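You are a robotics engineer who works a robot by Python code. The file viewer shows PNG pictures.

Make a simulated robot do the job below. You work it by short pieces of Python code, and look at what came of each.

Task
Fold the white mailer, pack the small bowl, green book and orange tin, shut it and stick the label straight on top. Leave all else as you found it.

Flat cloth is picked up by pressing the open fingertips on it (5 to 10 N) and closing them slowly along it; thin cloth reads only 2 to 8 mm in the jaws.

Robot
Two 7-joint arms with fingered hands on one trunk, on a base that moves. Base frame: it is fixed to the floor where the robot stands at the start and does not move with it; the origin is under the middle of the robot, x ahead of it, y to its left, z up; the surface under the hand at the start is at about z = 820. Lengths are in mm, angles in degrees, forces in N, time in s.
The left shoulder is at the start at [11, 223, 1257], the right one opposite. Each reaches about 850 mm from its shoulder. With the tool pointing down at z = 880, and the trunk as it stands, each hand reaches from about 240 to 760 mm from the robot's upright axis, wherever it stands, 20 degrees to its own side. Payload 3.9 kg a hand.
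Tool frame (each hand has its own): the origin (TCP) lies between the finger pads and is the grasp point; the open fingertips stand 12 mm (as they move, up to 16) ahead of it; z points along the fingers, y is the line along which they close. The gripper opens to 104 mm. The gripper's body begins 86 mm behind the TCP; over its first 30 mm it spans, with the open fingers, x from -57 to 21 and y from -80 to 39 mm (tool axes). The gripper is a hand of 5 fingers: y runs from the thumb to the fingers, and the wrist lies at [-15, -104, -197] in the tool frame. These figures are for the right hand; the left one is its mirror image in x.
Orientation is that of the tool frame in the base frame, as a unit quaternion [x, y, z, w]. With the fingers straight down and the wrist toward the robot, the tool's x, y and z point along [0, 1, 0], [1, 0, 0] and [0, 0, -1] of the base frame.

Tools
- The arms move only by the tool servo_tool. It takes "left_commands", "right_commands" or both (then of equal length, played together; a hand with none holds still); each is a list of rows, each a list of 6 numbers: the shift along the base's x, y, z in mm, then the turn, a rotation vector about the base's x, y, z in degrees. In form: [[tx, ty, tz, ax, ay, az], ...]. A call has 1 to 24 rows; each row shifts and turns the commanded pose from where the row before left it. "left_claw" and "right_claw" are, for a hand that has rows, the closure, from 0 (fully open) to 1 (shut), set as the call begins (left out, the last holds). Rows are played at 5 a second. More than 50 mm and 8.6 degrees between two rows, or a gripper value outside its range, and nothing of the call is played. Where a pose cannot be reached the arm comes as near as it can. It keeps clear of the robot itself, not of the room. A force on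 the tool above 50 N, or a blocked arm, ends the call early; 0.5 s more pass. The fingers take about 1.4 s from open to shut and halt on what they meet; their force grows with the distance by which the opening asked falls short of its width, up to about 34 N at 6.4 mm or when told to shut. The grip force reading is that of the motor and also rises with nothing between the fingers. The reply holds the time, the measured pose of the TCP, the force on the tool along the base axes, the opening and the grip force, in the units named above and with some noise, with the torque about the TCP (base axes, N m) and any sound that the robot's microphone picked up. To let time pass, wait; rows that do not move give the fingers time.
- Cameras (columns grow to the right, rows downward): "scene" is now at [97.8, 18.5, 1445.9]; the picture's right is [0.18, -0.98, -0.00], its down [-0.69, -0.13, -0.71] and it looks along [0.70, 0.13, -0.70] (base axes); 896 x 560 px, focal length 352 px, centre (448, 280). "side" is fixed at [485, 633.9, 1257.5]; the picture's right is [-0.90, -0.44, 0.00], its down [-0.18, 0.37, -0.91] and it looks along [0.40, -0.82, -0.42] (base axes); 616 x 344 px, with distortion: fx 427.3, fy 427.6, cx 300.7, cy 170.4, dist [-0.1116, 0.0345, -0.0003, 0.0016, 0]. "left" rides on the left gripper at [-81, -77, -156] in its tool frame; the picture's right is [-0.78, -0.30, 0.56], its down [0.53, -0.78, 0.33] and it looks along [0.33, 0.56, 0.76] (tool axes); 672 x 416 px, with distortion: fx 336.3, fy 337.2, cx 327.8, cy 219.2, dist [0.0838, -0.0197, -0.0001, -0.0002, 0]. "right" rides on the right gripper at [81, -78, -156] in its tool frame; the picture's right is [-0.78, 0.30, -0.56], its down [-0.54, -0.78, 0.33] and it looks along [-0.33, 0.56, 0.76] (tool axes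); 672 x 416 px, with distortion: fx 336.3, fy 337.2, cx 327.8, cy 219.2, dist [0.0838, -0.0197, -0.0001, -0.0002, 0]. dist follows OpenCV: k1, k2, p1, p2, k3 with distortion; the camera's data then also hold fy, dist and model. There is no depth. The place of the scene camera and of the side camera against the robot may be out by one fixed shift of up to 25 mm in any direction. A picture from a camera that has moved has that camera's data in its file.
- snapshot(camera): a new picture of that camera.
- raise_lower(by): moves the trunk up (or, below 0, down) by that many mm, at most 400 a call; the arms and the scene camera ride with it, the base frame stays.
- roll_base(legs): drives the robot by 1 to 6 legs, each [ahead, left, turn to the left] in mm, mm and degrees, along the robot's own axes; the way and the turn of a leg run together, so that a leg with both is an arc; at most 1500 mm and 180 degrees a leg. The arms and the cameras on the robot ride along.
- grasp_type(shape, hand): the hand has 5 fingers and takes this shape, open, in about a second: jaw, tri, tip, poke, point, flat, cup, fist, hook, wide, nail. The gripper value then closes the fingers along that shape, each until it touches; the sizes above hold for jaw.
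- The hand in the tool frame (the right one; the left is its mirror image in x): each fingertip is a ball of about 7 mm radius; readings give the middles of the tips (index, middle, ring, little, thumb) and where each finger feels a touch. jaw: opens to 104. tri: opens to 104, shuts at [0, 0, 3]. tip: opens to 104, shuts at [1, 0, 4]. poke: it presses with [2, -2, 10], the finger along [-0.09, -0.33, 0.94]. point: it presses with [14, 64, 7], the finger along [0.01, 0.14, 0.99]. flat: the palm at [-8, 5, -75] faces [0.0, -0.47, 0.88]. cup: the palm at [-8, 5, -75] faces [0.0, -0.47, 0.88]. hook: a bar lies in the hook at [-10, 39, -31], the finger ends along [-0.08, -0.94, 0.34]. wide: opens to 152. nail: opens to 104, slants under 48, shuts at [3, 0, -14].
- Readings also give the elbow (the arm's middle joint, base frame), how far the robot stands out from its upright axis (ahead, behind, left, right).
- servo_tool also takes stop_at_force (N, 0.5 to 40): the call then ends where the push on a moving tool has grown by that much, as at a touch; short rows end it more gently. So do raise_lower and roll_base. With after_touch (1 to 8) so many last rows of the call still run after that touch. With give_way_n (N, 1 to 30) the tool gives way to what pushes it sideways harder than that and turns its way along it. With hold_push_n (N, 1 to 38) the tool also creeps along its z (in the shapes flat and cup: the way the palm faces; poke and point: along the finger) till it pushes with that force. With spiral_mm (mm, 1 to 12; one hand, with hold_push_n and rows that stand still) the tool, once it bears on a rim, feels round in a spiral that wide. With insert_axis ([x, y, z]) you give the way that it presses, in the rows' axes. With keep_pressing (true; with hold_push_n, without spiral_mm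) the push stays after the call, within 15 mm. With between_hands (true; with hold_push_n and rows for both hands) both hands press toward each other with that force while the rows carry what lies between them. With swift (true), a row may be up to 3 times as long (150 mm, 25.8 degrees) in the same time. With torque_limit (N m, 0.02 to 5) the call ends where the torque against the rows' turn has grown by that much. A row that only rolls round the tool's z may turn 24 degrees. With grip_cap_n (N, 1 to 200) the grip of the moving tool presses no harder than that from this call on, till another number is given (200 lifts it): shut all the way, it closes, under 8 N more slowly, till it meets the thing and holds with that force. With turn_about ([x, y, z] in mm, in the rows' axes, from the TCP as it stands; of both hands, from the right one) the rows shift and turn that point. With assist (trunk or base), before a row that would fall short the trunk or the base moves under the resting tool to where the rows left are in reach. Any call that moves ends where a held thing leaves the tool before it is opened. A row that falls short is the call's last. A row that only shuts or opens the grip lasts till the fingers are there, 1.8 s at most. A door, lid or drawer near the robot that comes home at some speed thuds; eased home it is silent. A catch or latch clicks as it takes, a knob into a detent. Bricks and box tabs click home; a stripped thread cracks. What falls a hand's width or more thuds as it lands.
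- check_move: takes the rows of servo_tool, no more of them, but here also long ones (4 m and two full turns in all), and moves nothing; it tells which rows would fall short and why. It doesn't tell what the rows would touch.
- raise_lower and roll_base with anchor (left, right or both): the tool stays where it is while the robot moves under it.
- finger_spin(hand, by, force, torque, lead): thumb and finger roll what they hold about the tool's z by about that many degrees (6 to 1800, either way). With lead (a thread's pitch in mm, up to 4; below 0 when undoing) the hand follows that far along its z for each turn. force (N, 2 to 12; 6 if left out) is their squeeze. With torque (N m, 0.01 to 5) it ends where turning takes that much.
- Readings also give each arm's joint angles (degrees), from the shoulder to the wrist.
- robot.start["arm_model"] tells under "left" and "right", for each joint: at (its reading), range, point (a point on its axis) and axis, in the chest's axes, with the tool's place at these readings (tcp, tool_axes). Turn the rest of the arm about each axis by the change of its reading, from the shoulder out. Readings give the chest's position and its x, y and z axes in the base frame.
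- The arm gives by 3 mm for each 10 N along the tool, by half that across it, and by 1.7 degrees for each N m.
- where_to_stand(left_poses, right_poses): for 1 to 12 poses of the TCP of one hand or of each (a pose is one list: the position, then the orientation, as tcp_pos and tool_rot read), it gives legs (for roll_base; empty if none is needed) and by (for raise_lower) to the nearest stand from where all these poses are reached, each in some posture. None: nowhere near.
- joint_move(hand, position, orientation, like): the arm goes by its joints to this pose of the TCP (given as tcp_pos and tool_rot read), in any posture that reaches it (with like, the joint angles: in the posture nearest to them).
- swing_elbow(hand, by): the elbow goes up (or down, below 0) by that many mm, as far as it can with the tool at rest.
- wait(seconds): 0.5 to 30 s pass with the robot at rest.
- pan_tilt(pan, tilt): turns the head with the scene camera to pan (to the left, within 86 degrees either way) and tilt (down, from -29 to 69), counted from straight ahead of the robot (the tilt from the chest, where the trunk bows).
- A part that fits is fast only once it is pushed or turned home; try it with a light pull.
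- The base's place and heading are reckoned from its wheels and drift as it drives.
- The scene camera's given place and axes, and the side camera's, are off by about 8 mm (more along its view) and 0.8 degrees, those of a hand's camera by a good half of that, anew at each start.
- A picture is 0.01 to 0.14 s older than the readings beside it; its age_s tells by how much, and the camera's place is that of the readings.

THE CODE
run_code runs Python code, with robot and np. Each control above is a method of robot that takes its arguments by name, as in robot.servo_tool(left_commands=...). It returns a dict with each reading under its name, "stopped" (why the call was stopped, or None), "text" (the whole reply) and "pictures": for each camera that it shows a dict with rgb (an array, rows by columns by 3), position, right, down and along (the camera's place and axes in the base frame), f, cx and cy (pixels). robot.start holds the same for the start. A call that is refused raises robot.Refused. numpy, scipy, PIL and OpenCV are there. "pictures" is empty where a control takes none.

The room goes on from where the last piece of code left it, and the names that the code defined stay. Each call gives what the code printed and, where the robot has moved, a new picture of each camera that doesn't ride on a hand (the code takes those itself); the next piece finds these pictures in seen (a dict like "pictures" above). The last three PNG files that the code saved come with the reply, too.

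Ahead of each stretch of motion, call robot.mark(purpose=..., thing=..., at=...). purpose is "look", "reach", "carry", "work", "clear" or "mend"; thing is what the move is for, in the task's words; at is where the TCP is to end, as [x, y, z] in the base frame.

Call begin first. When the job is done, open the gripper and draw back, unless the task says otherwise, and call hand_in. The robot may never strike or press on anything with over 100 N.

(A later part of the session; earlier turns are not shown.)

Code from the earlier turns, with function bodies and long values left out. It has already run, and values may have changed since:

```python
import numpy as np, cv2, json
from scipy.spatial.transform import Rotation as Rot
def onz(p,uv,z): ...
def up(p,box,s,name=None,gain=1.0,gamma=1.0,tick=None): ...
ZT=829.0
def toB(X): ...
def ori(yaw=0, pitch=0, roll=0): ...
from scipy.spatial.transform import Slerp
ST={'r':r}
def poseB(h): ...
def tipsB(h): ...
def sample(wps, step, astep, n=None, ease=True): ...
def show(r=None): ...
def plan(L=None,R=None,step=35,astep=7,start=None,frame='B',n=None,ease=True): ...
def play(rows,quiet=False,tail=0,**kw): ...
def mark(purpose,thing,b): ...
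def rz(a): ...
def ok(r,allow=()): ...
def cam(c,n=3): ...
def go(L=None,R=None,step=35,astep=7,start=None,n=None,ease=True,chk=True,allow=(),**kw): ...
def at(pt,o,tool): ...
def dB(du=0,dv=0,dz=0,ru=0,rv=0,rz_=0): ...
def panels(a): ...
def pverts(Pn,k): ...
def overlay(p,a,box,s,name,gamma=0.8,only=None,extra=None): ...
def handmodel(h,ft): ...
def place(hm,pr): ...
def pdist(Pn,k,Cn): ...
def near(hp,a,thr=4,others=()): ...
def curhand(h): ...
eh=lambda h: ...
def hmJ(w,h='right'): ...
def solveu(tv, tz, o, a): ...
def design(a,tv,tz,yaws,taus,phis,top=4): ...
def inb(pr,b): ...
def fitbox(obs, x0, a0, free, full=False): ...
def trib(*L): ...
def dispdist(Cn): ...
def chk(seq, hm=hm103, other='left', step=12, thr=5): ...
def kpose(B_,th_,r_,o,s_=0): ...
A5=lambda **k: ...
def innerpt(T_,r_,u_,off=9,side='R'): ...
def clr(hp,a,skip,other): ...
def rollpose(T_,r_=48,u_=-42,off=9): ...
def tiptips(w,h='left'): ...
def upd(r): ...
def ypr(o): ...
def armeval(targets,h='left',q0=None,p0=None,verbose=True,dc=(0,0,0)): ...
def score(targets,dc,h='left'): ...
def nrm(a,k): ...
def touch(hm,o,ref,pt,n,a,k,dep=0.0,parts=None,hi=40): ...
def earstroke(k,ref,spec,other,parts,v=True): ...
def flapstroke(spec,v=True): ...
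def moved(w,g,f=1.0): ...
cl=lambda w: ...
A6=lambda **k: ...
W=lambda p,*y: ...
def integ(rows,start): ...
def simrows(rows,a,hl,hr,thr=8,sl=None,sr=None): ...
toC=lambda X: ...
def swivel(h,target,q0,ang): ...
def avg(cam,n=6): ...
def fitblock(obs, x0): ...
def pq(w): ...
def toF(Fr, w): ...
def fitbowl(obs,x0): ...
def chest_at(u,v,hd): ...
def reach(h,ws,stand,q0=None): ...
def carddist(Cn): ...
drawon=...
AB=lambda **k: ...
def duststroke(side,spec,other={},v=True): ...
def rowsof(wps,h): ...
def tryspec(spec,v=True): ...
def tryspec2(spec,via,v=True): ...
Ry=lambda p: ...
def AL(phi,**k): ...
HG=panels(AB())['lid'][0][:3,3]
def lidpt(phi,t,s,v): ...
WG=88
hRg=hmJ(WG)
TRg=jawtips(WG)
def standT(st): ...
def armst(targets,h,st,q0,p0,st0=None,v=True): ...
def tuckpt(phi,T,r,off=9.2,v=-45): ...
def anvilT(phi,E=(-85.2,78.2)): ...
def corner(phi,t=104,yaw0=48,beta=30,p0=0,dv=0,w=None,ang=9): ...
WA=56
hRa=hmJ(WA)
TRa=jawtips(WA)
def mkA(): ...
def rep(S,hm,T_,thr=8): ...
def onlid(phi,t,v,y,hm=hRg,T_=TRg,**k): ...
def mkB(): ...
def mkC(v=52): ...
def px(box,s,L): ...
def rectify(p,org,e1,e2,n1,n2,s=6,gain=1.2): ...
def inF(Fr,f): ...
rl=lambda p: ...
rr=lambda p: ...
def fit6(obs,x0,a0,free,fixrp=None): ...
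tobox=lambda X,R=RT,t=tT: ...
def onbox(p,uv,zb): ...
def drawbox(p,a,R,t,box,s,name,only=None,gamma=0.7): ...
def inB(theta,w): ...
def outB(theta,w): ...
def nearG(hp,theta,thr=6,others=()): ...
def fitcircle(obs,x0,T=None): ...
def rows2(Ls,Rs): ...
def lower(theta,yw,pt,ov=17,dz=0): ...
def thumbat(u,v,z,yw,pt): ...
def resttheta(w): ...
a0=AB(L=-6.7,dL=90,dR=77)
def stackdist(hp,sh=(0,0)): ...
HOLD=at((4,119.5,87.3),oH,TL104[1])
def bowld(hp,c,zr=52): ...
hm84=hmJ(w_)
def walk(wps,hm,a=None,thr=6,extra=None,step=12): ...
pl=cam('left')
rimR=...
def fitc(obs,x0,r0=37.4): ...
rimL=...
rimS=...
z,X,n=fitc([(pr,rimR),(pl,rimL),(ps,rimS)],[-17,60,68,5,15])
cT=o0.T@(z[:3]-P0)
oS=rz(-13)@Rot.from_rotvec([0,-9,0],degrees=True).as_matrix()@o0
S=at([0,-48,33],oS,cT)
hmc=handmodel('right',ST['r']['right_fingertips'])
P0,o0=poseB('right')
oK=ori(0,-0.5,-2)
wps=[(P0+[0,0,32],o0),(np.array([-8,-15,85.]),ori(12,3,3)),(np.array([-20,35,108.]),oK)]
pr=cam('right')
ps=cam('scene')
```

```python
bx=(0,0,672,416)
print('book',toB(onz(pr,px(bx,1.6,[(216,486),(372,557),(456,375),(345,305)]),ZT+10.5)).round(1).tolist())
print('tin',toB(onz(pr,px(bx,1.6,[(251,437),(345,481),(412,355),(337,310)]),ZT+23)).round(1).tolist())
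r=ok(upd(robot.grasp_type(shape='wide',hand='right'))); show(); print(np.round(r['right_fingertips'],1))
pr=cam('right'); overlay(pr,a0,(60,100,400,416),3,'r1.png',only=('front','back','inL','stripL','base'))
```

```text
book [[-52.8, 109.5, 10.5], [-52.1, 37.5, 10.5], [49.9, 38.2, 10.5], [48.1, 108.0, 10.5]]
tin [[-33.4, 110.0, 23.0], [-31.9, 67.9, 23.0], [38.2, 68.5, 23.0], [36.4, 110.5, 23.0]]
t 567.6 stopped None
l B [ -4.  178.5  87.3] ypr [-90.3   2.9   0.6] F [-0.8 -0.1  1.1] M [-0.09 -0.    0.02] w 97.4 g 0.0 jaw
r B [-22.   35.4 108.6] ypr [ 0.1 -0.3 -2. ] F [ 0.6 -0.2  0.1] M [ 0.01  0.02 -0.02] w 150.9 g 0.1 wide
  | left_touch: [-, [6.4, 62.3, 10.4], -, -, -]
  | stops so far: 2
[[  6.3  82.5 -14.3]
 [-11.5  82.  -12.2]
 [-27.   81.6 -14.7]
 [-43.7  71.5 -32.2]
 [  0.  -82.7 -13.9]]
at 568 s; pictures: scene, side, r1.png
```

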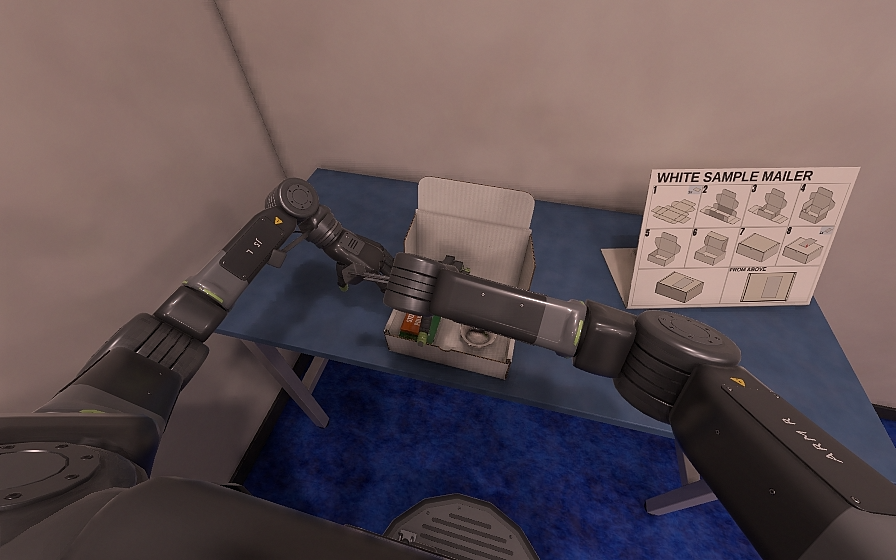

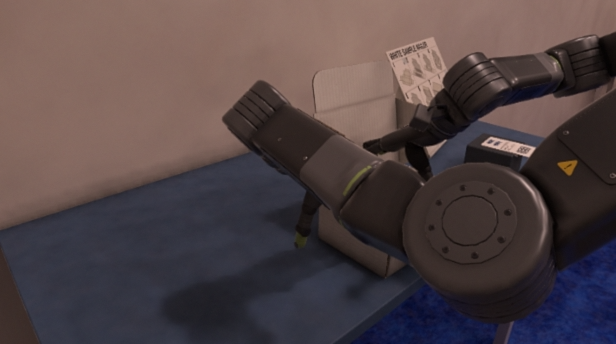

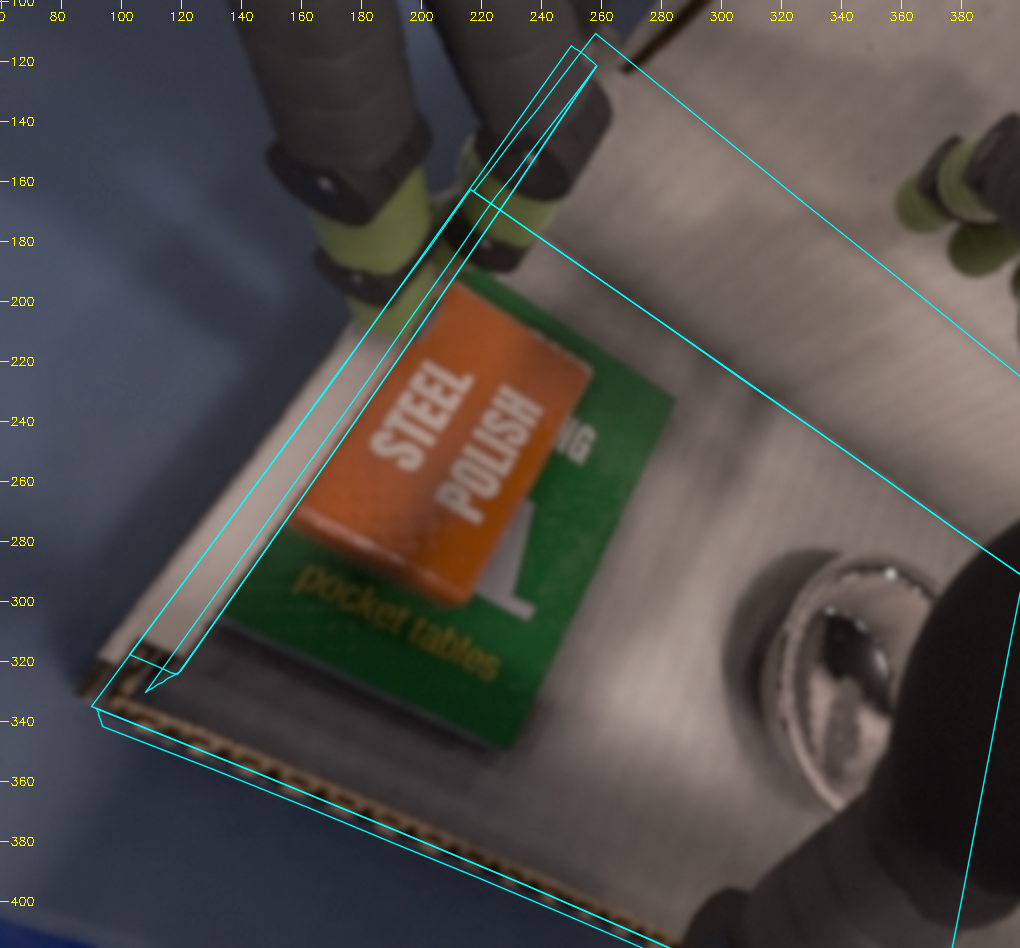

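```python
oK=ori(0,0,-2)
mark('reach','green book',[-1,76,3])
go(R=[(np.array([-8,62,104.]),oK),(np.array([-1,76,96.]),oK)],step=22,right_claw=1-115/152)
T115=np.array(ST['r']['right_fingertips']); print(T115.round(1))
hmW=handmodel('right',T115); hpL=curhand('left')
walk([poseB('right'),(np.array([-1,76,10+T115[0,2]]),oK)],hmW,step=20,thr=8)
pr=cam('right'); overlay(pr,a0,(100,100,500,416),2.6,'r1.png',only=('front','back','inL','stripL','base'))
```

```text
t 569.5 stopped None
l B [ -4.  178.5  87.7] ypr [-90.3   2.9   0.6] F [0.1 0.6 2. ] M [-0.13 -0.04 -0.03] w 98.1 g 0.0 jaw
r B [ 0.5 76.  95.4] ypr [ 0.1 -0.3 -2. ] F [ 1.  -0.1  0.3] M [0.01 0.01 0.04] w 115.1 g 0.1 wide
  | left_touch: [-, [6.3, 62.3, 12.5], -, -, -]
  | right joints allow a turn about the tool's z of: [10.0, -110.0]
  | stops so far: 2
[[  5.9  62.1   0.8]
 [-10.6  63.7   0.2]
 [-27.8  64.5  -3. ]
 [-43.3  61.5 -22.3]
 [  0.2 -65.5  -2. ]]
[ 0. 76. 78.] [ 0. -0. -2.] hand:iP-lM 22 
[-0. 76. 62.] [ 0. -0. -2.] front:{tD: 8} hand:iP-lM 21 
[-0. 76. 45.] [ 0. -0. -2.] front:{tP: 5, tD: 6} hand:iP-rD 22 
[-1. 76. 28.] [ 0. -0. -2.] front:{tP: 3, tD: 4} back:{mD: 8, rD: 7} hand:iP-rD 18 
[-1. 76. 11.] [ 0. -0. -2.] base:{iD: 1, mD: 2, rD: 6, tD: 3} front:{tP: 1, tD: 2} back:{mD: 7, rD: 6} table:iD 3 hand:palm-rD 15
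at 570 s; pictures: scene, side, r1.png
```

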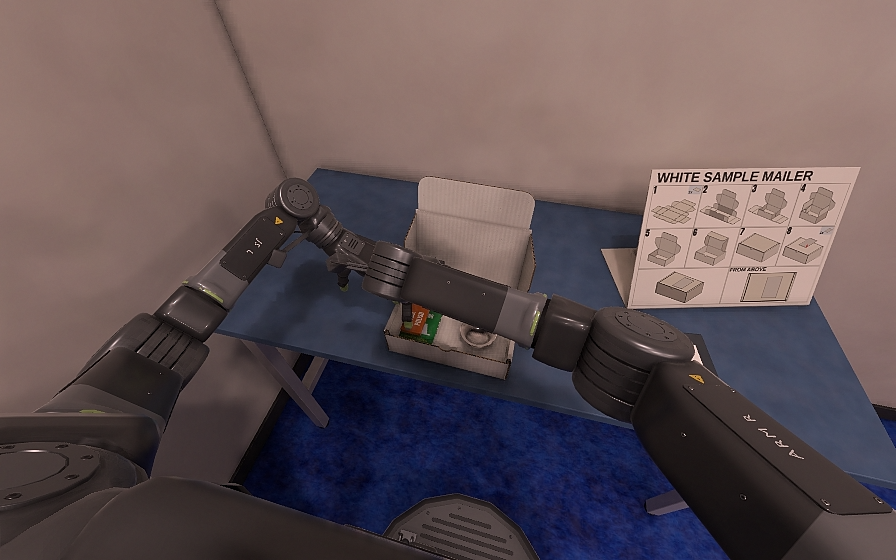

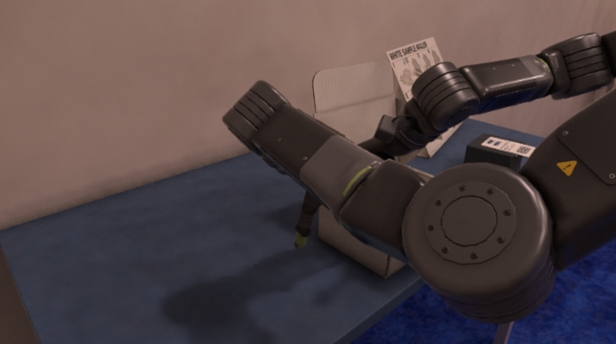

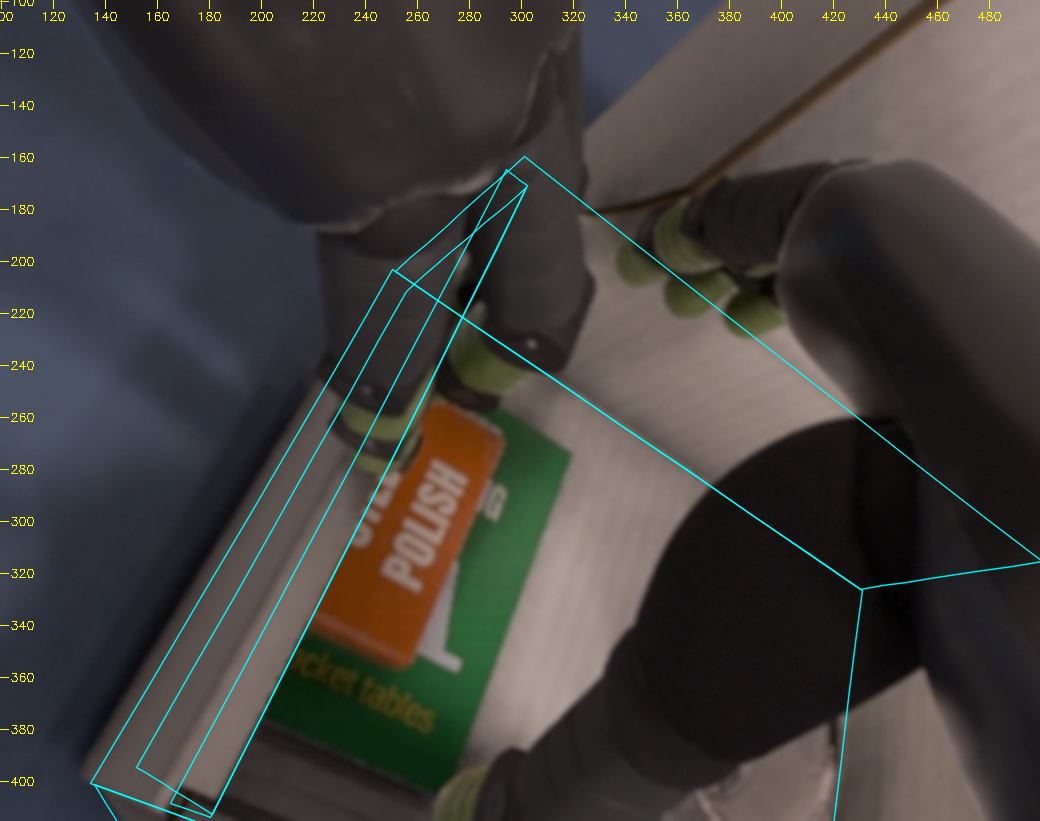

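```python
oK=ori(0,0.8,-2)
go(R=[(np.array([0.5,76,50.]),oK),(np.array([0,76,24.]),oK)],step=22)
go(R=[(np.array([0,76,6.]),oK)],step=5,stop_at_force=5,allow=('force','touch'))
print(tipsB('right').round(1))
pr=cam('right'); up(pr,(100,100,500,416),2.6,'r1.png',gamma=0.7)
```

```text
t 571.0 stopped None
l B [ -4.  178.5  87.6] ypr [-90.3   2.9   0.6] F [ 0.4 -0.   2. ] M [-0.11 -0.02  0.03] w 98.1 g 0.0 jaw
r B [ 0.5 76.4 22.4] ypr [ 0.2  0.9 -2.1] F [ 0.9  0.6 -0.4] M [-0.01  0.01  0.  ] w 113.7 g 0.1 wide
  | left_touch: [-, [6.5, 62.3, 11.8], -, -, -]
  | right joints allow a turn about the tool's z of: [0.0, -100.0]
  | stops so far: 2
t 572.9 stopped None
l B [ -4.3 178.5  87.6] ypr [-90.3   2.9   0.6] F [-0.9 -0.4  1.1] M [-0.09  0.01 -0.04] w 98.1 g 0.0 jaw
r B [-0.2 75.7  9.1] ypr [-0.2  1.2 -2.2] F [-0.6 -0.3  4.4] M [-0.03 -0.17 -0.01] w 114.0 g 0.0 wide
  | left_touch: [-, [7.3, 62.2, 12.8], -, -, -]
  | right_touch: [-, [-7.5, 67.4, 8.9], -, -, [-0.7, -65.0, 6.2]]
  | right joints allow a turn about the tool's z of: [0.0, -60.0]
  | stops so far: 2
[[ 63.3  81.8   9.8]
 [ 63.5  64.9  10.6]
 [ 64.1  47.8  14.5]
 [ 60.7  33.1  34.3]
 [-65.1  75.2   8.6]]
at 574 s; pictures: scene, side, r1.png
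```

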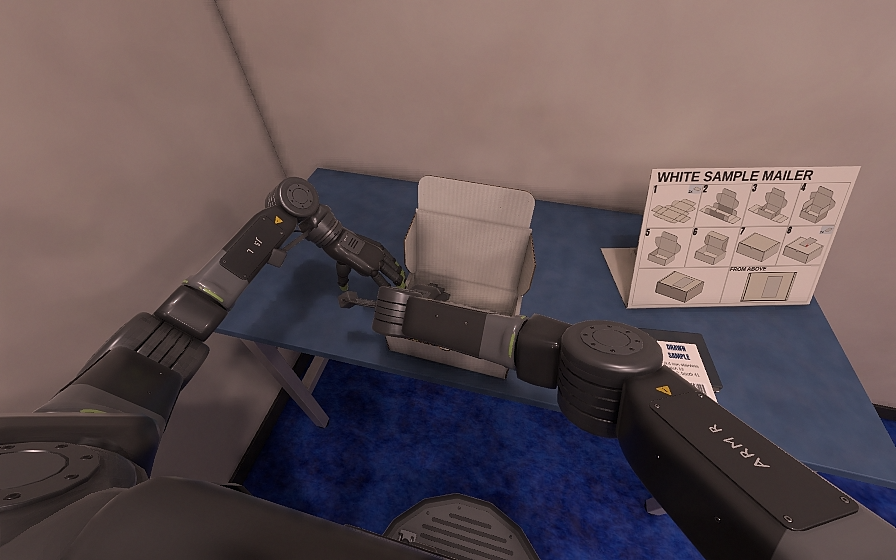

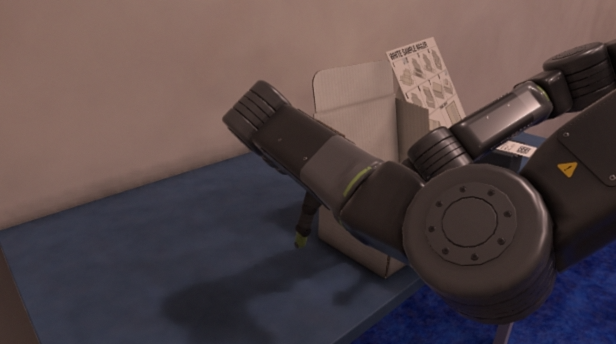

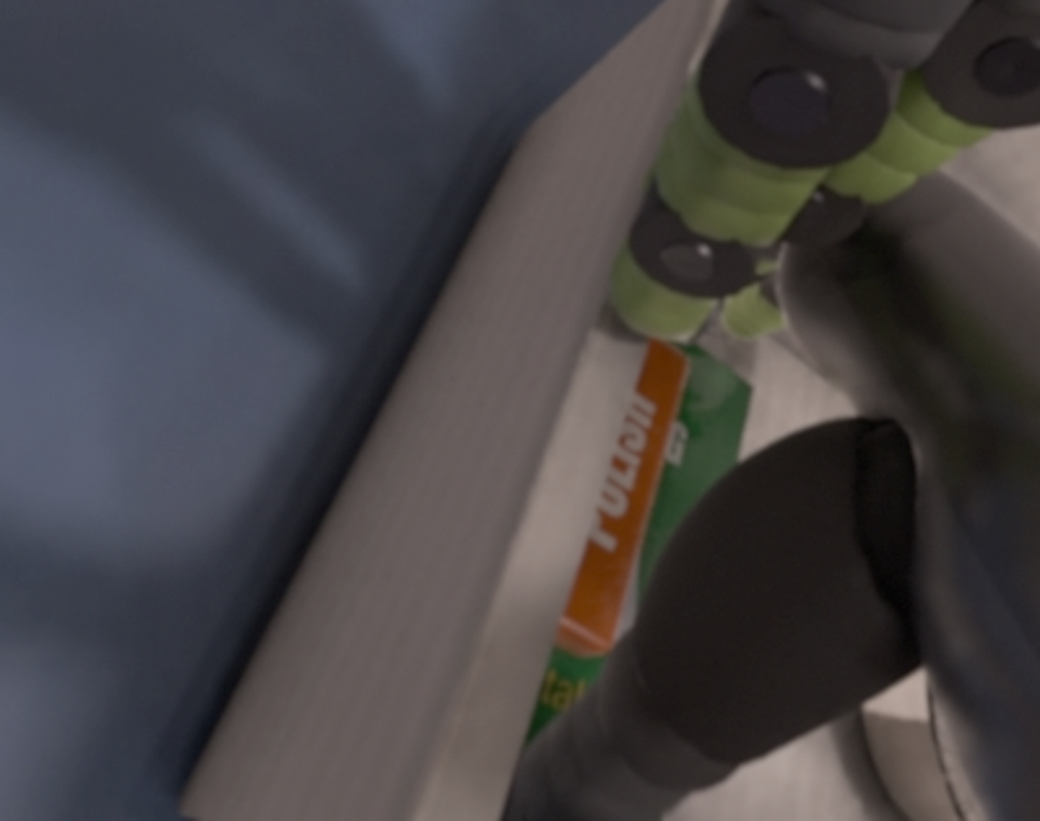

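```python
mark('reach','green book',[0,76,10])
r=ok(play({'right_commands':[dB(dz=0.8),dB(dz=0.8),[0.]*6,[0.]*6,[0.]*6,[0.]*6],'left_commands':[dB(dz=-1.5),dB(dz=-1.5),[0.]*6,[0.]*6,[0.]*6,[0.]*6]},right_claw=0.6,grip_cap_n=12))
print(tipsB('right').round(1))
```

```text
t 575.6 stopped None
l B [ -5.3 177.4  88.7] ypr [-90.3   3.    0.7] F [-0.1  0.8  3.5] M [-0.17 -0.03 -0.04] w 97.9 g 0.0 jaw
r B [-0.7 75.7 12. ] ypr [-0.2  1.2 -1.9] F [-0.2 -1.7  7.9] M [-0.04 -0.05 -0.02] w 98.7 g 11.5 wide
  | left_mean force: [-0.03, 1.21, 2.45]
  | left_touch: [-, [7.3, 61.3, 11.0], -, -, -]
  | right_mean force: [0.9, -0.48, 7.26]
  | right_touch: [[6.2, 49.5, 2.5], [-9.2, 53.9, 7.7], [-26.4, 48.2, 2.5], -, [-0.7, -55.5, 0.0]]
  | left joints allow a turn about the tool's z of: [290.0, -90.0]
  | right joints allow a turn about the tool's z of: [0.0, -60.0]
  | stops so far: 2
[[ 54.4  81.1   9.3]
 [ 54.2  64.6  10. ]
 [ 53.1  49.   14.5]
 [ 48.2  33.1  29. ]
 [-62.3  76.   10.4]]
at 576 s; pictures: scene, side
```

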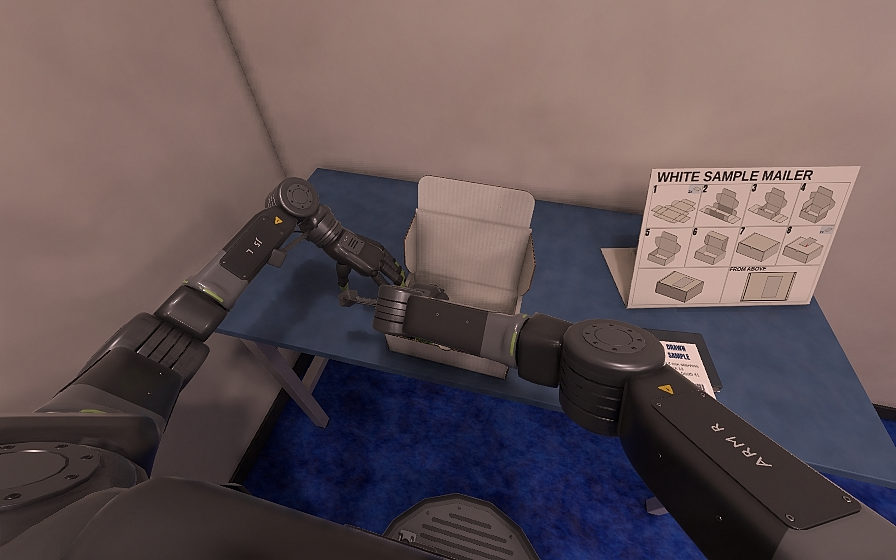

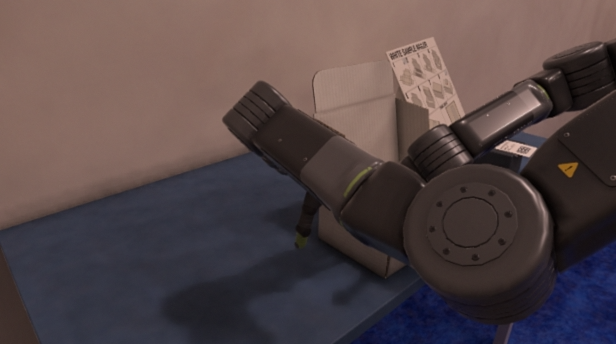

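```python
mark('carry','green book',[0,51,12])
rr=[dB(dz=2),dB(dv=-1,dz=2),dB(dv=-4,dz=0.7),dB(dv=-6),dB(dv=-6),dB(dv=-5),dB(dv=-3,dz=-0.7),dB(dz=-1.5)]
ll=[dB(dz=-1),dB(dz=-1)]+[[0.]*6]*6
r=ok(play({'right_commands':rr,'left_commands':ll}))
print(tipsB('right').round(1))
pr=cam('right'); up(pr,(100,100,500,416),2.6,'r1.png',gamma=0.7)
```

```text
t 578.0 stopped None
l B [ -4.5 176.9  86. ] ypr [-90.2   3.5   0.6] F [-0.7  0.6  5.9] M [-0.35 -0.02 -0.06] w 97.4 g 0.1 jaw
r B [-0.3 50.4 13.4] ypr [-0.3  1.  -1.9] F [ 0.5 -0.1  1.7] M [-0.02 -0.06 -0.03] w 99.2 g 12.5 wide
  | left_touch: [-, [7.9, 61.4, 10.6], -, -, -]
  | right_touch: [[5.8, 49.5, 2.3], [-9.8, 49.8, 4.9], [-26.5, 48.7, 3.1], -, [1.7, -55.5, -0.3]]
  | left joints allow a turn about the tool's z of: [290.0, -90.0]
  | right joints allow a turn about the tool's z of: [10.0, -70.0]
  | stops so far: 2
[[ 54.8  55.7  10.5]
 [ 54.   39.9  10.1]
 [ 53.8  23.3  15.2]
 [ 48.5   7.7  30.2]
 [-61.   51.7  10.9]]
at 579 s; pictures: scene, side, r1.png
```

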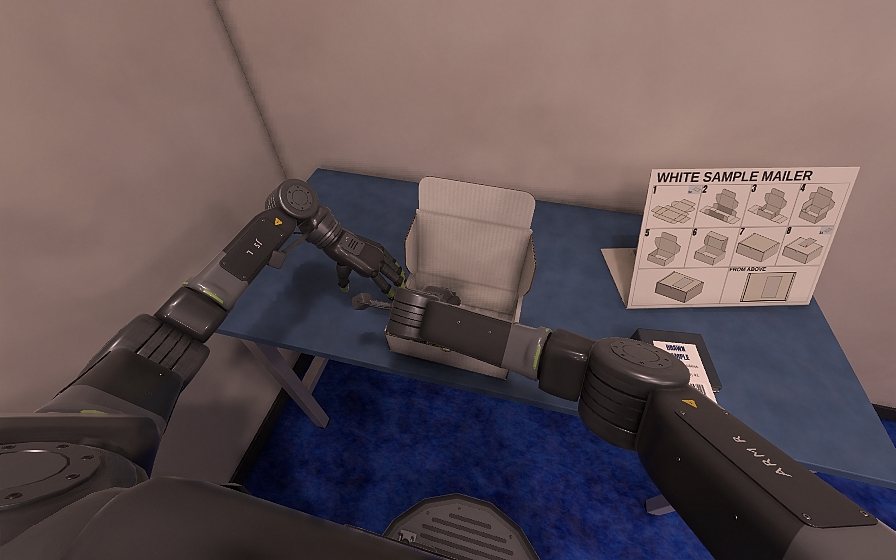

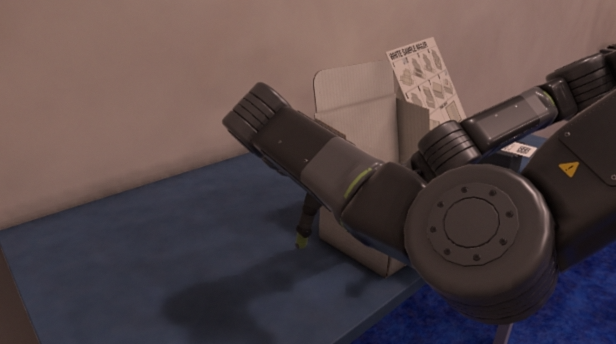

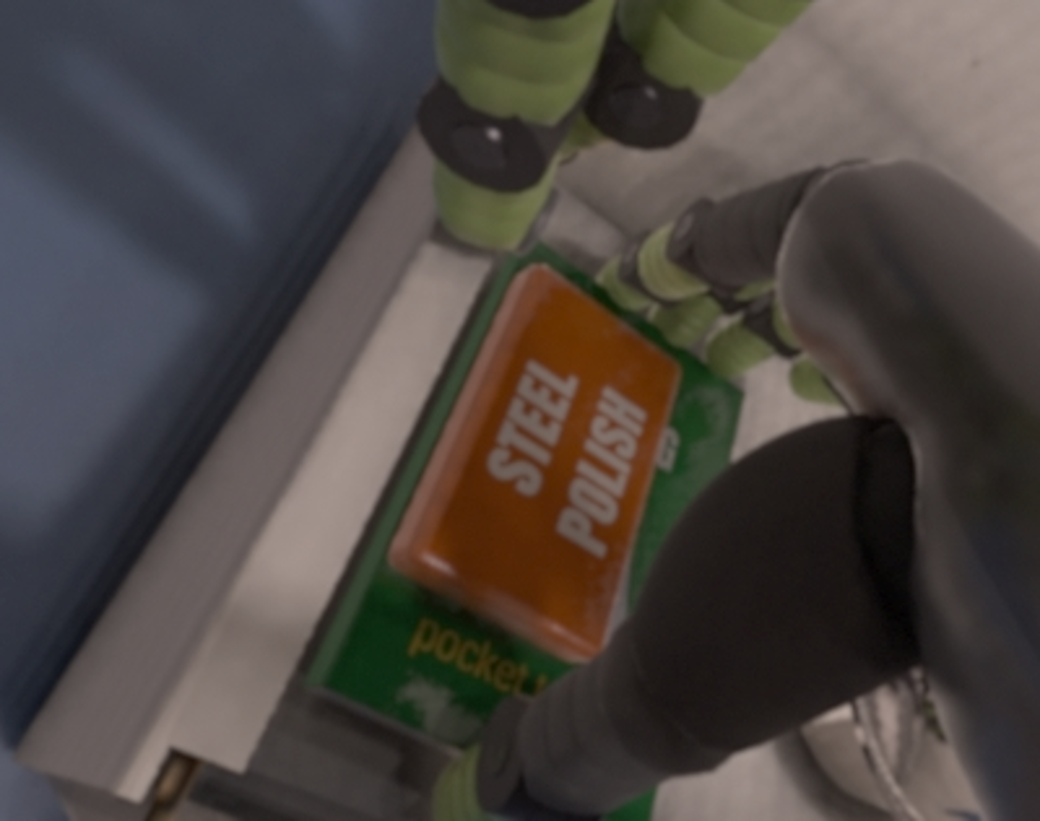

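```python
hpL=curhand('left')
print(HG,WA,WG,HOLD if 'HOLD' in globals() else None)
STA=mkA(); STB=mkB(); STC=mkC()
print('A'); rep(STA,hRa,TRa)
print('B'); rep(STB,hRg,TRg)
print('C'); rep(STC,hRg,TRg)
```

```text
[82.30519267  0.         78.81937375] 56 88 (array([ -7.        , 178.56082364,  90.2696988 ]), array([[ 1.        ,  0.        ,  0.        ],
       [ 0.        , -0.9998477 , -0.01745241],
       [ 0.        ,  0.01745241, -0.9998477 ]]))
A
phi -12 T 0 [ 89. -96. 194.] [30. -0. 48.] ix,th [[116.0, -73.0, 196.0], [58.0, -112.0, 192.0]] lid:{iD: 0} dR:{tD: 0}
phi 0 T 0 [ 65. -95. 191.] [30.  8. 43.] ix,th [[91.0, -72.0, 198.0], [34.0, -112.0, 185.0]] lid:{iD: 1} dR:{tD: 0}
phi 13 T 0 [ 40. -95. 183.] [31. 16. 39.] ix,th [[65.0, -72.0, 194.0], [10.0, -111.0, 172.0]] lid:{iD: 0, mD: 8} dR:{tD: 0}
phi 26 T 0 [ 18. -95. 170.] [33. 23. 34.] ix,th [[40.0, -72.0, 184.0], [-10.0, -111.0, 154.0]] lid:{iD: 0, mD: 7} dR:{tD: 0}
phi 40 T 0 [ -2. -95. 151.] [36. 31. 27.] ix,th [[18.0, -72.0, 168.0], [-26.0, -111.0, 130.0]] lid:{iD: 1, mD: 6} dR:{tD: 0}
B
phi 50 T 0 [ -27. -100.  130.] [38. 30. 26.] ix,th [[3.0, -68.0, 155.0], [-62.0, -126.0, 103.0]] lid:{iM: 8, iD: 0, mD: 3, rD: 8}
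phi 68 T 0 [-51. -98. 117.] [36. 15. 26.] ix,th [[-16.0, -64.0, 130.0], [-91.0, -126.0, 102.0]] lid:{iD: 3, mD: 0, rD: 0}
phi 85 T 0 [-62. -93. 105.] [36.  2. 27.] ix,th [[-26.0, -58.0, 107.0], [-104.0, -122.0, 101.0]] lid:{mD: 3, rD: 0}
phi 86 T 0 [-68.  -8. 105.] [26.  2. 30.] ix,th [[-26.0, 20.0, 107.0], [-115.0, -30.0, 102.0]] lid:{mD: 4, rD: 0} tuck:{tD: 0}
C
phi 89 T 0 [-82.  70.  97.] [22.  5. 24.] ix,th [[-38.0, 95.0, 101.0], [-130.0, 52.0, 91.0]] lid:{mD: 5, rD: 2} tuck:{tD: 0} hand:iD-iD 25
phi 88 T 20 [-82.  69.  93.] [22. 17. 24.] ix,th [[-40.0, 94.0, 107.0], [-127.0, 52.0, 76.0]] lid:{rD: 6} tuck:{tD: 0}
phi 85 T 41 [-78.  68.  92.] [22. 29. 24.] ix,th [[-39.0, 90.0, 116.0], [-119.0, 52.0, 66.0]] tuck:{tD: 0}
phi 80 T 62 [-69.  66. 100.] [22. 37. 24.] ix,th [[-34.0, 88.0, 130.0], [-106.0, 52.0, 67.0]] tuck:{tD: 0}
phi 75 T 73 [-63.  65. 111.] [22. 40. 24.] ix,th [[-30.0, 86.0, 143.0], [-99.0, 52.0, 77.0]] front:{tD: 6} tuck:{tD: 0}
phi 70 T 80 [-58.  65. 123.] [22. 40. 24.] ix,th [[-24.0, 86.0, 155.0], [-93.0, 52.0, 88.0]] front:{tD: 5} tuck:{tD: 0}
phi 64 T 86 [-52.  65. 137.] [22. 40. 24.] ix,th [[-18.0, 86.0, 169.0], [-87.0, 52.0, 103.0]] tuck:{tD: 0}
phi 62 T 93 [-45.  66. 139.] [22. 39. 24.] ix,th [[-11.0, 87.0, 170.0], [-81.0, 52.0, 105.0]] tuck:{tD: 0}
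phi 62 T 102 [-37.  66. 135.] [22. 38. 24.] ix,th [[-2.0, 87.0, 166.0], [-73.0, 52.0, 102.0]] tuck:{tD: 0}
phi 66 T 101 [-39.  66. 125.] [22. 38. 24.] ix,th [[-4.0, 87.0, 156.0], [-75.0, 52.0, 92.0]] front:{tD: 8} tuck:{tD: 0}
at 579 s; pictures: none, as the robot has not moved
```

```python
clW=lambda w:float(1-w/152)
P0,o0=poseB('right'); pA,oA=STA[0][1]
pathA=[(P0+[0,-1,40],o0),(np.array([-8,35,100.]),ori(5,1,3)),(np.array([-35,-60,150.]),ori(15,0,20)),(np.array([-15,-165,185.]),ori(25,0,38)),(np.array([55,-186,194.]),oA),(pA+[9,-62,0],oA),(pA+[7,-22,0],oA)]
def walk2(wps,hms,a,step=20,thr=14):
    S=sample(wps,step,6,ease=False)
    for i,w in enumerate(S[1:]):
        hm=hms(w); hp=place(hm,w); s_=near(hp,a,thr=thr,others=[hpL])
        print(w[0].round(),np.round(ypr(w[1])),s_,'card %.0f disp %.0f'%((carddist(hp[0])-hp[1]).min(),(dispdist(hp[0])-hp[1]).min()))
walk2([(P0,o0)]+pathA,lambda w:hmW if w[0][2]<105 else (hRg if w[0][1]>-80 else hRa),a0)
print(robot.check_move(**plan(R=pathA+[s[1] for s in STA],n=24,ease=False))['text'][:400])
```

```text
[-0. 50. 33.] [-0.  1. -2.] front:{tP: 3, tD: 4} back:{iD: 9, mM: 10, mD: 8, rM: 12, rD: 8, lM: 13, lD: 12} card 372 disp 349
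[-0. 49. 53.] [-0.  1. -2.] front:{tP: 5, tD: 6} back:{iD: 11, mM: 12, mD: 9, rM: 13, rD: 9, lD: 14} lid:{mM: 13, mD: 13, rM: 14, rD: 14, lD: 14} card 371 disp 348
[-3. 44. 72.] [2. 1. 0.] front:{tP: 13, tD: 5} back:{mD: 13, rD: 12} lid:{rD: 13} card 368 disp 345
[-6. 38. 91.] [4. 1. 2.] front:{tD: 9} card 365 disp 342
[-10.  26. 105.] [6. 1. 5.]  card 356 disp 333
[-15.   9. 114.] [8. 0. 8.]  card 347 disp 318
[-20.  -8. 123.] [ 9.  0. 11.]  card 334 disp 303
[-25. -25. 132.] [11.  0. 14.]  card 322 disp 288
[-30. -42. 141.] [13. -0. 17.]  card 311 disp 273
[-35. -59. 150.] [15. -0. 20.] dR:{lP: 14, lM: 14} card 301 disp 259
[-32. -78. 156.] [17. -0. 23.] dR:{rP: 11, rM: 13, lP: -5, lM: -5, lD: 4} card 284 disp 241
[-28. -96. 162.] [18. -0. 26.] dR:{mP: 11, mM: 12, rP: -3, rM: -3, rD: 6, lP: 4, lM: -3, lD: -3} card 271 disp 224
[ -25. -115.  168.] [20. -0. 29.] dR:{iP: 13, iM: 13, mP: -1, mM: -1, mD: 7, rP: 6, rM: -3, rD: -3, lM: 13, lD: 12} card 256 disp 209
[ -21. -134.  175.] [22. -0. 33.] dR:{iP: 7, iM: 7, iD: 10, mP: 10, mM: 2, mD: 2, rM: 12, rD: 11} card 240 disp 195
[ -17. -152.  181.] [24. -0. 36.] dR:{iM: 11, iD: 11} card 226 disp 183
[  -9. -167.  186.] [25. -0. 39.]  card 210 disp 173
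[  10. -172.  188.] [27. -0. 42.]  card 189 disp 166
[  29. -178.  191.] [28. -0. 44.]  card 167 disp 161
[  48. -184.  193.] [29. -0. 47.]  card 146 disp 157
[  65. -179.  194.] [30. -0. 48.]  card 133 disp 159
[  82. -168.  194.] [30. -0. 48.]  card 125 disp 166
[  98. -157.  194.] [30. -0. 48.]  card 120 disp 174
[  97. -137.  194.] [30. -0. 48.] lid:{iD: 12} dR:{iD: 12} card 134 disp 175
[  96. -118.  194.] [30. -0. 48.] lid:{iD: 10} dR:{tD: 5} card 137 disp 178
every row is in reach
right fingertips at the last pose, as now bent (base frame): [[631.0, -103.0, 998.0], [637.0, -117.0, 990.0], [643.0, -132.0, 987.0], [642.0, -154.0, 990.0], [536.0, -133.0, 937.0]]
at 579 s; pictures: scene, side
```

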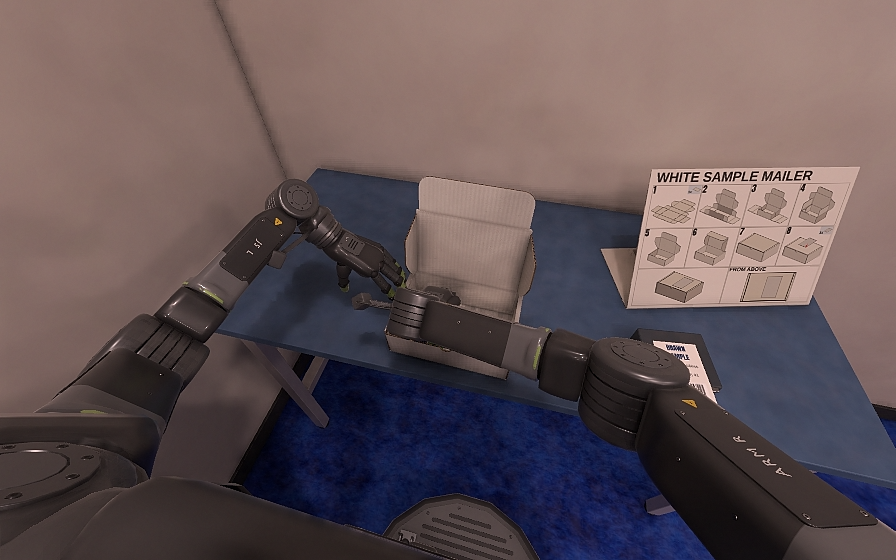

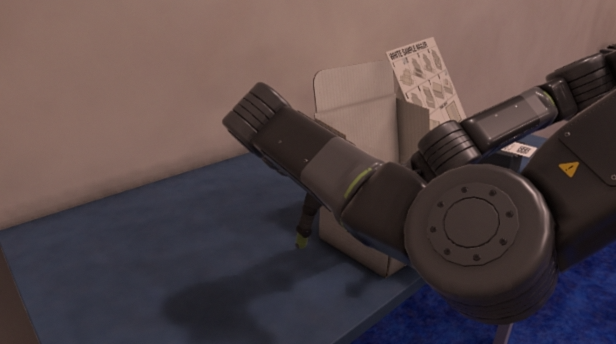

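```python
pathA1=[(P0+[0,-1,40],o0),(np.array([-2,42,85.]),ori(2,1,0)),(np.array([-8,28,106.]),ori(5,1,4))]
pathA2=[(np.array([-55,-45,145.]),ori(14,0,18)),(np.array([-52,-140,175.]),ori(22,0,33)),(np.array([-10,-182,190.]),ori(27,0,43)),(np.array([55,-188,194.]),oA),(pA+[9,-66,0],oA)]
mn=min(min((pdist(panels(a0),k,place(hRg if w[0][1]>-60 else hRa,w)[0])-hRa[1]).min() for k in ('dR','lid','outR','front')) for w in sample([pathA1[-1]]+pathA2,8,4,ease=False)); print(mn)
assert mn>11
mark('clear','green book',pathA1[-1][0])
ok(play({'right_commands':[[0.]*6]},right_claw=clW(113),grip_cap_n=200,quiet=True))
go(R=pathA1,step=28)
ps1=cam('scene'); pr1=cam('right')
mark('reach','white mailer lid',pA)
go(R=pathA2,step=38,right_claw=clW(56))
print(np.round(ST['r']['right_fingertips'],1)); print(TRa.round(1))
ps=cam('scene'); pr=cam('right'); pl=cam('left')
overlay(ps,a0,(340,160,600,400),4,'s1.png')
overlay(pr,a0,(0,0,672,416),1.6,'r1.png')
up(pr1,(0,0,672,416),1.6,'l1.png',gamma=0.7)
```

```text
18.260892189953882
t 582.0 stopped None
l B [ -4.2 176.6  86.2] ypr [-90.2   3.6   0.7] F [-0.2 -0.6  6. ] M [-0.4  -0.04 -0.06] w 97.5 g 0.1 jaw
r B [ -8.8  29.  105.9] ypr [5.1 1.4 4.1] F [-0.6 -0.3  0.4] M [ 0.02 -0.01  0.02] w 109.4 g 0.2 wide
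  | left_touch: [-, [8.3, 61.8, 10.6], -, -, -]
  | right joints allow a turn about the tool's z of: [40.0, -130.0]
  | stops so far: 2
t 585.4 stopped None
l B [ -4.5 175.   87.1] ypr [-90.2   3.5   0.8] F [-0.5  0.8  6.1] M [-0.35 -0.06 -0.04] w 97.8 g 0.1 jaw
r B [  98.4 -162.6  193.7] ypr [30.2 -0.1 48. ] F [ 0.3 -0.4  0.1] M [-0.01 -0.   -0.04] w 55.3 g 0.0 wide
  | left_touch: [-, [8.5, 62.4, 10.9], -, -, -]
  | right joints allow a turn about the tool's z of: [110.0, -50.0]
  | stops so far: 2
[[  5.9  35.3   3.7]
 [-10.7  34.9   4.1]
 [-26.1  36.5  -0.3]
 [-42.8  37.5 -13.4]
 [  0.7 -35.6   3.5]]
[[  6.   34.6   3.5]
 [-11.   35.1   4. ]
 [-27.5  35.6   0. ]
 [-42.5  35.4 -14.9]
 [  0.  -35.6   2.5]]
at 587 s; pictures: scene, side, s1.png, r1.png, l1.png
```

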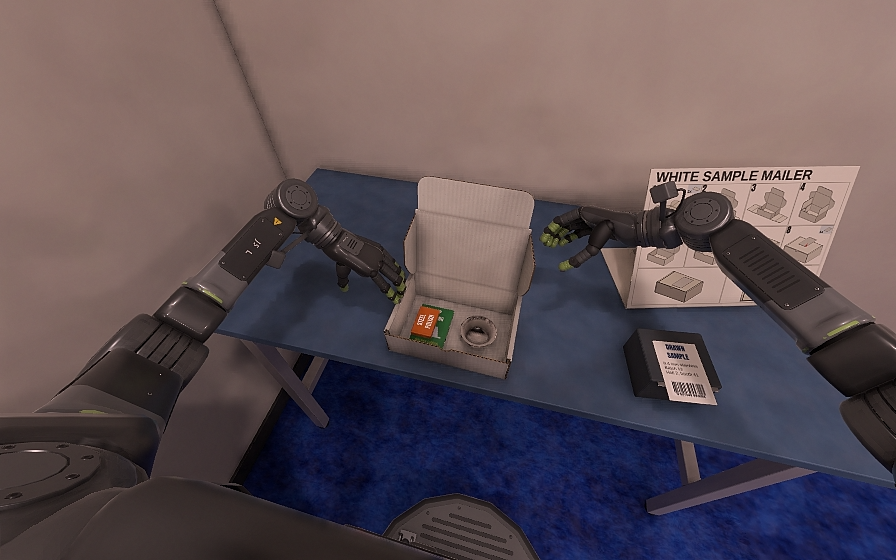

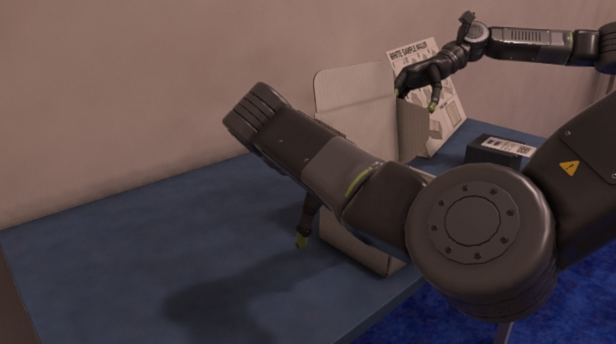

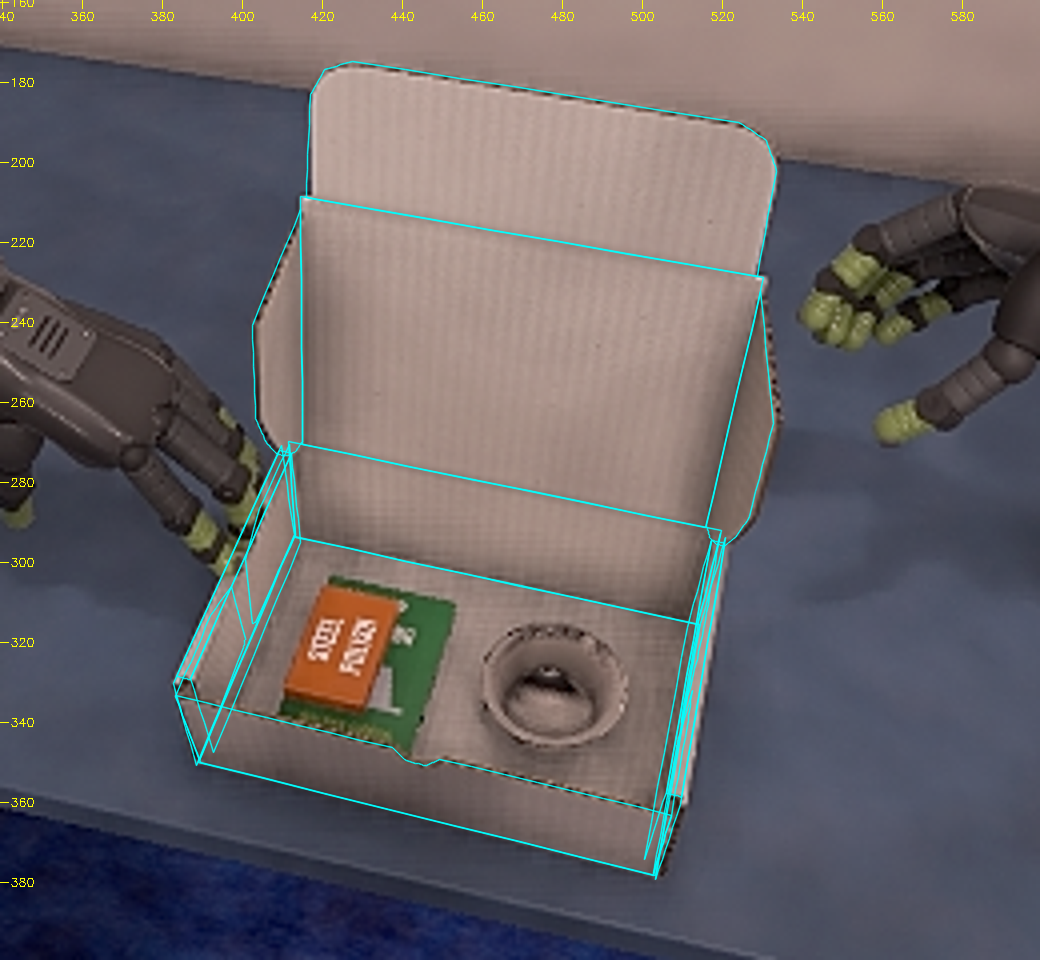

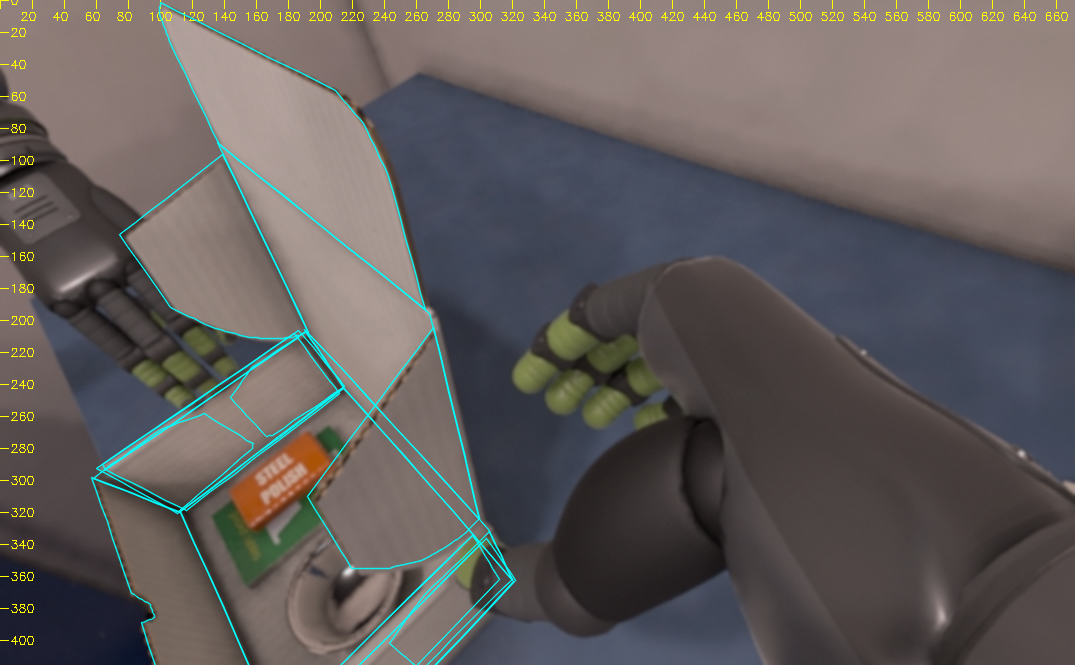

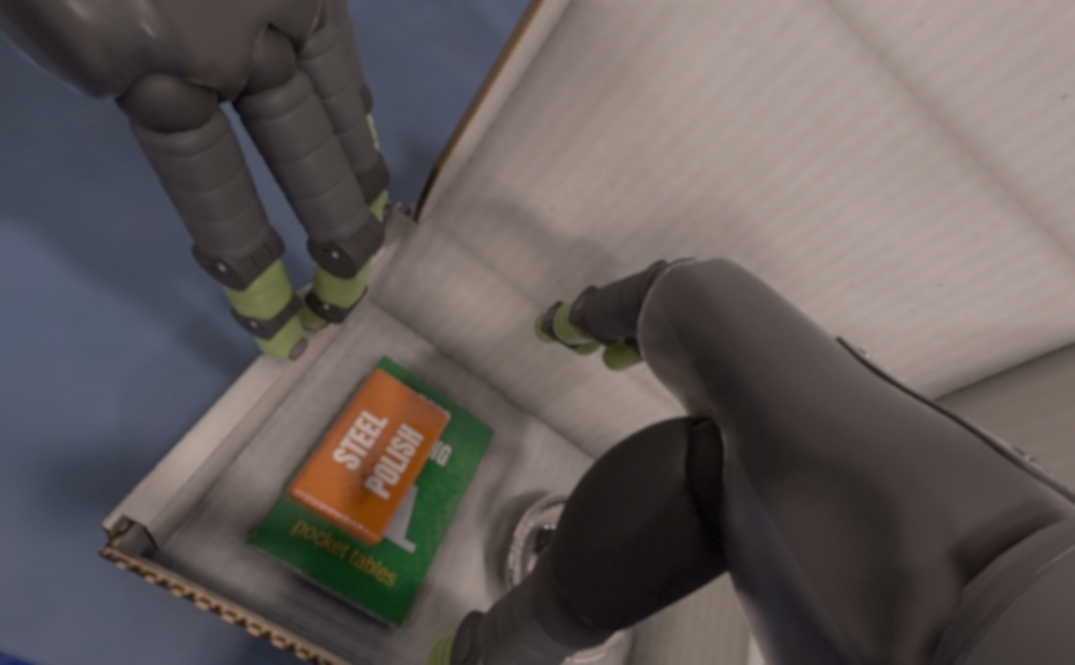

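```python
print(toB(pr1['position']),tipsB('left').round(1))
pl_=lambda v:np.array([[-40,v,80],[60,v,80],[60,v,150],[-40,v,150]],float)
drawon(pr1,[pverts(panels(a0),'stripL'),pverts(panels(a0),'dL'),pl_(111.3)],(100,80,300,260),5,'r1.png')
drawon(pl,[pverts(panels(a0),'stripL'),pverts(panels(a0),'dL')],(0,60,460,360),2.3,'l1.png')
drawon(ps,[pverts(panels(a0),'stripL')],(360,230,440,320),11,'s1.png')
```

```text
[-92.29573451  94.33091535 269.11775614] [[ -9.7 115.7  87.7]
 [  6.3 115.9  87.2]
 [ 23.1 114.7  89.5]
 [ 37.5 118.9 110.3]
 [ -4.7 233.9  82.6]]
at 587 s; pictures: r1.png, l1.png, s1.png
```

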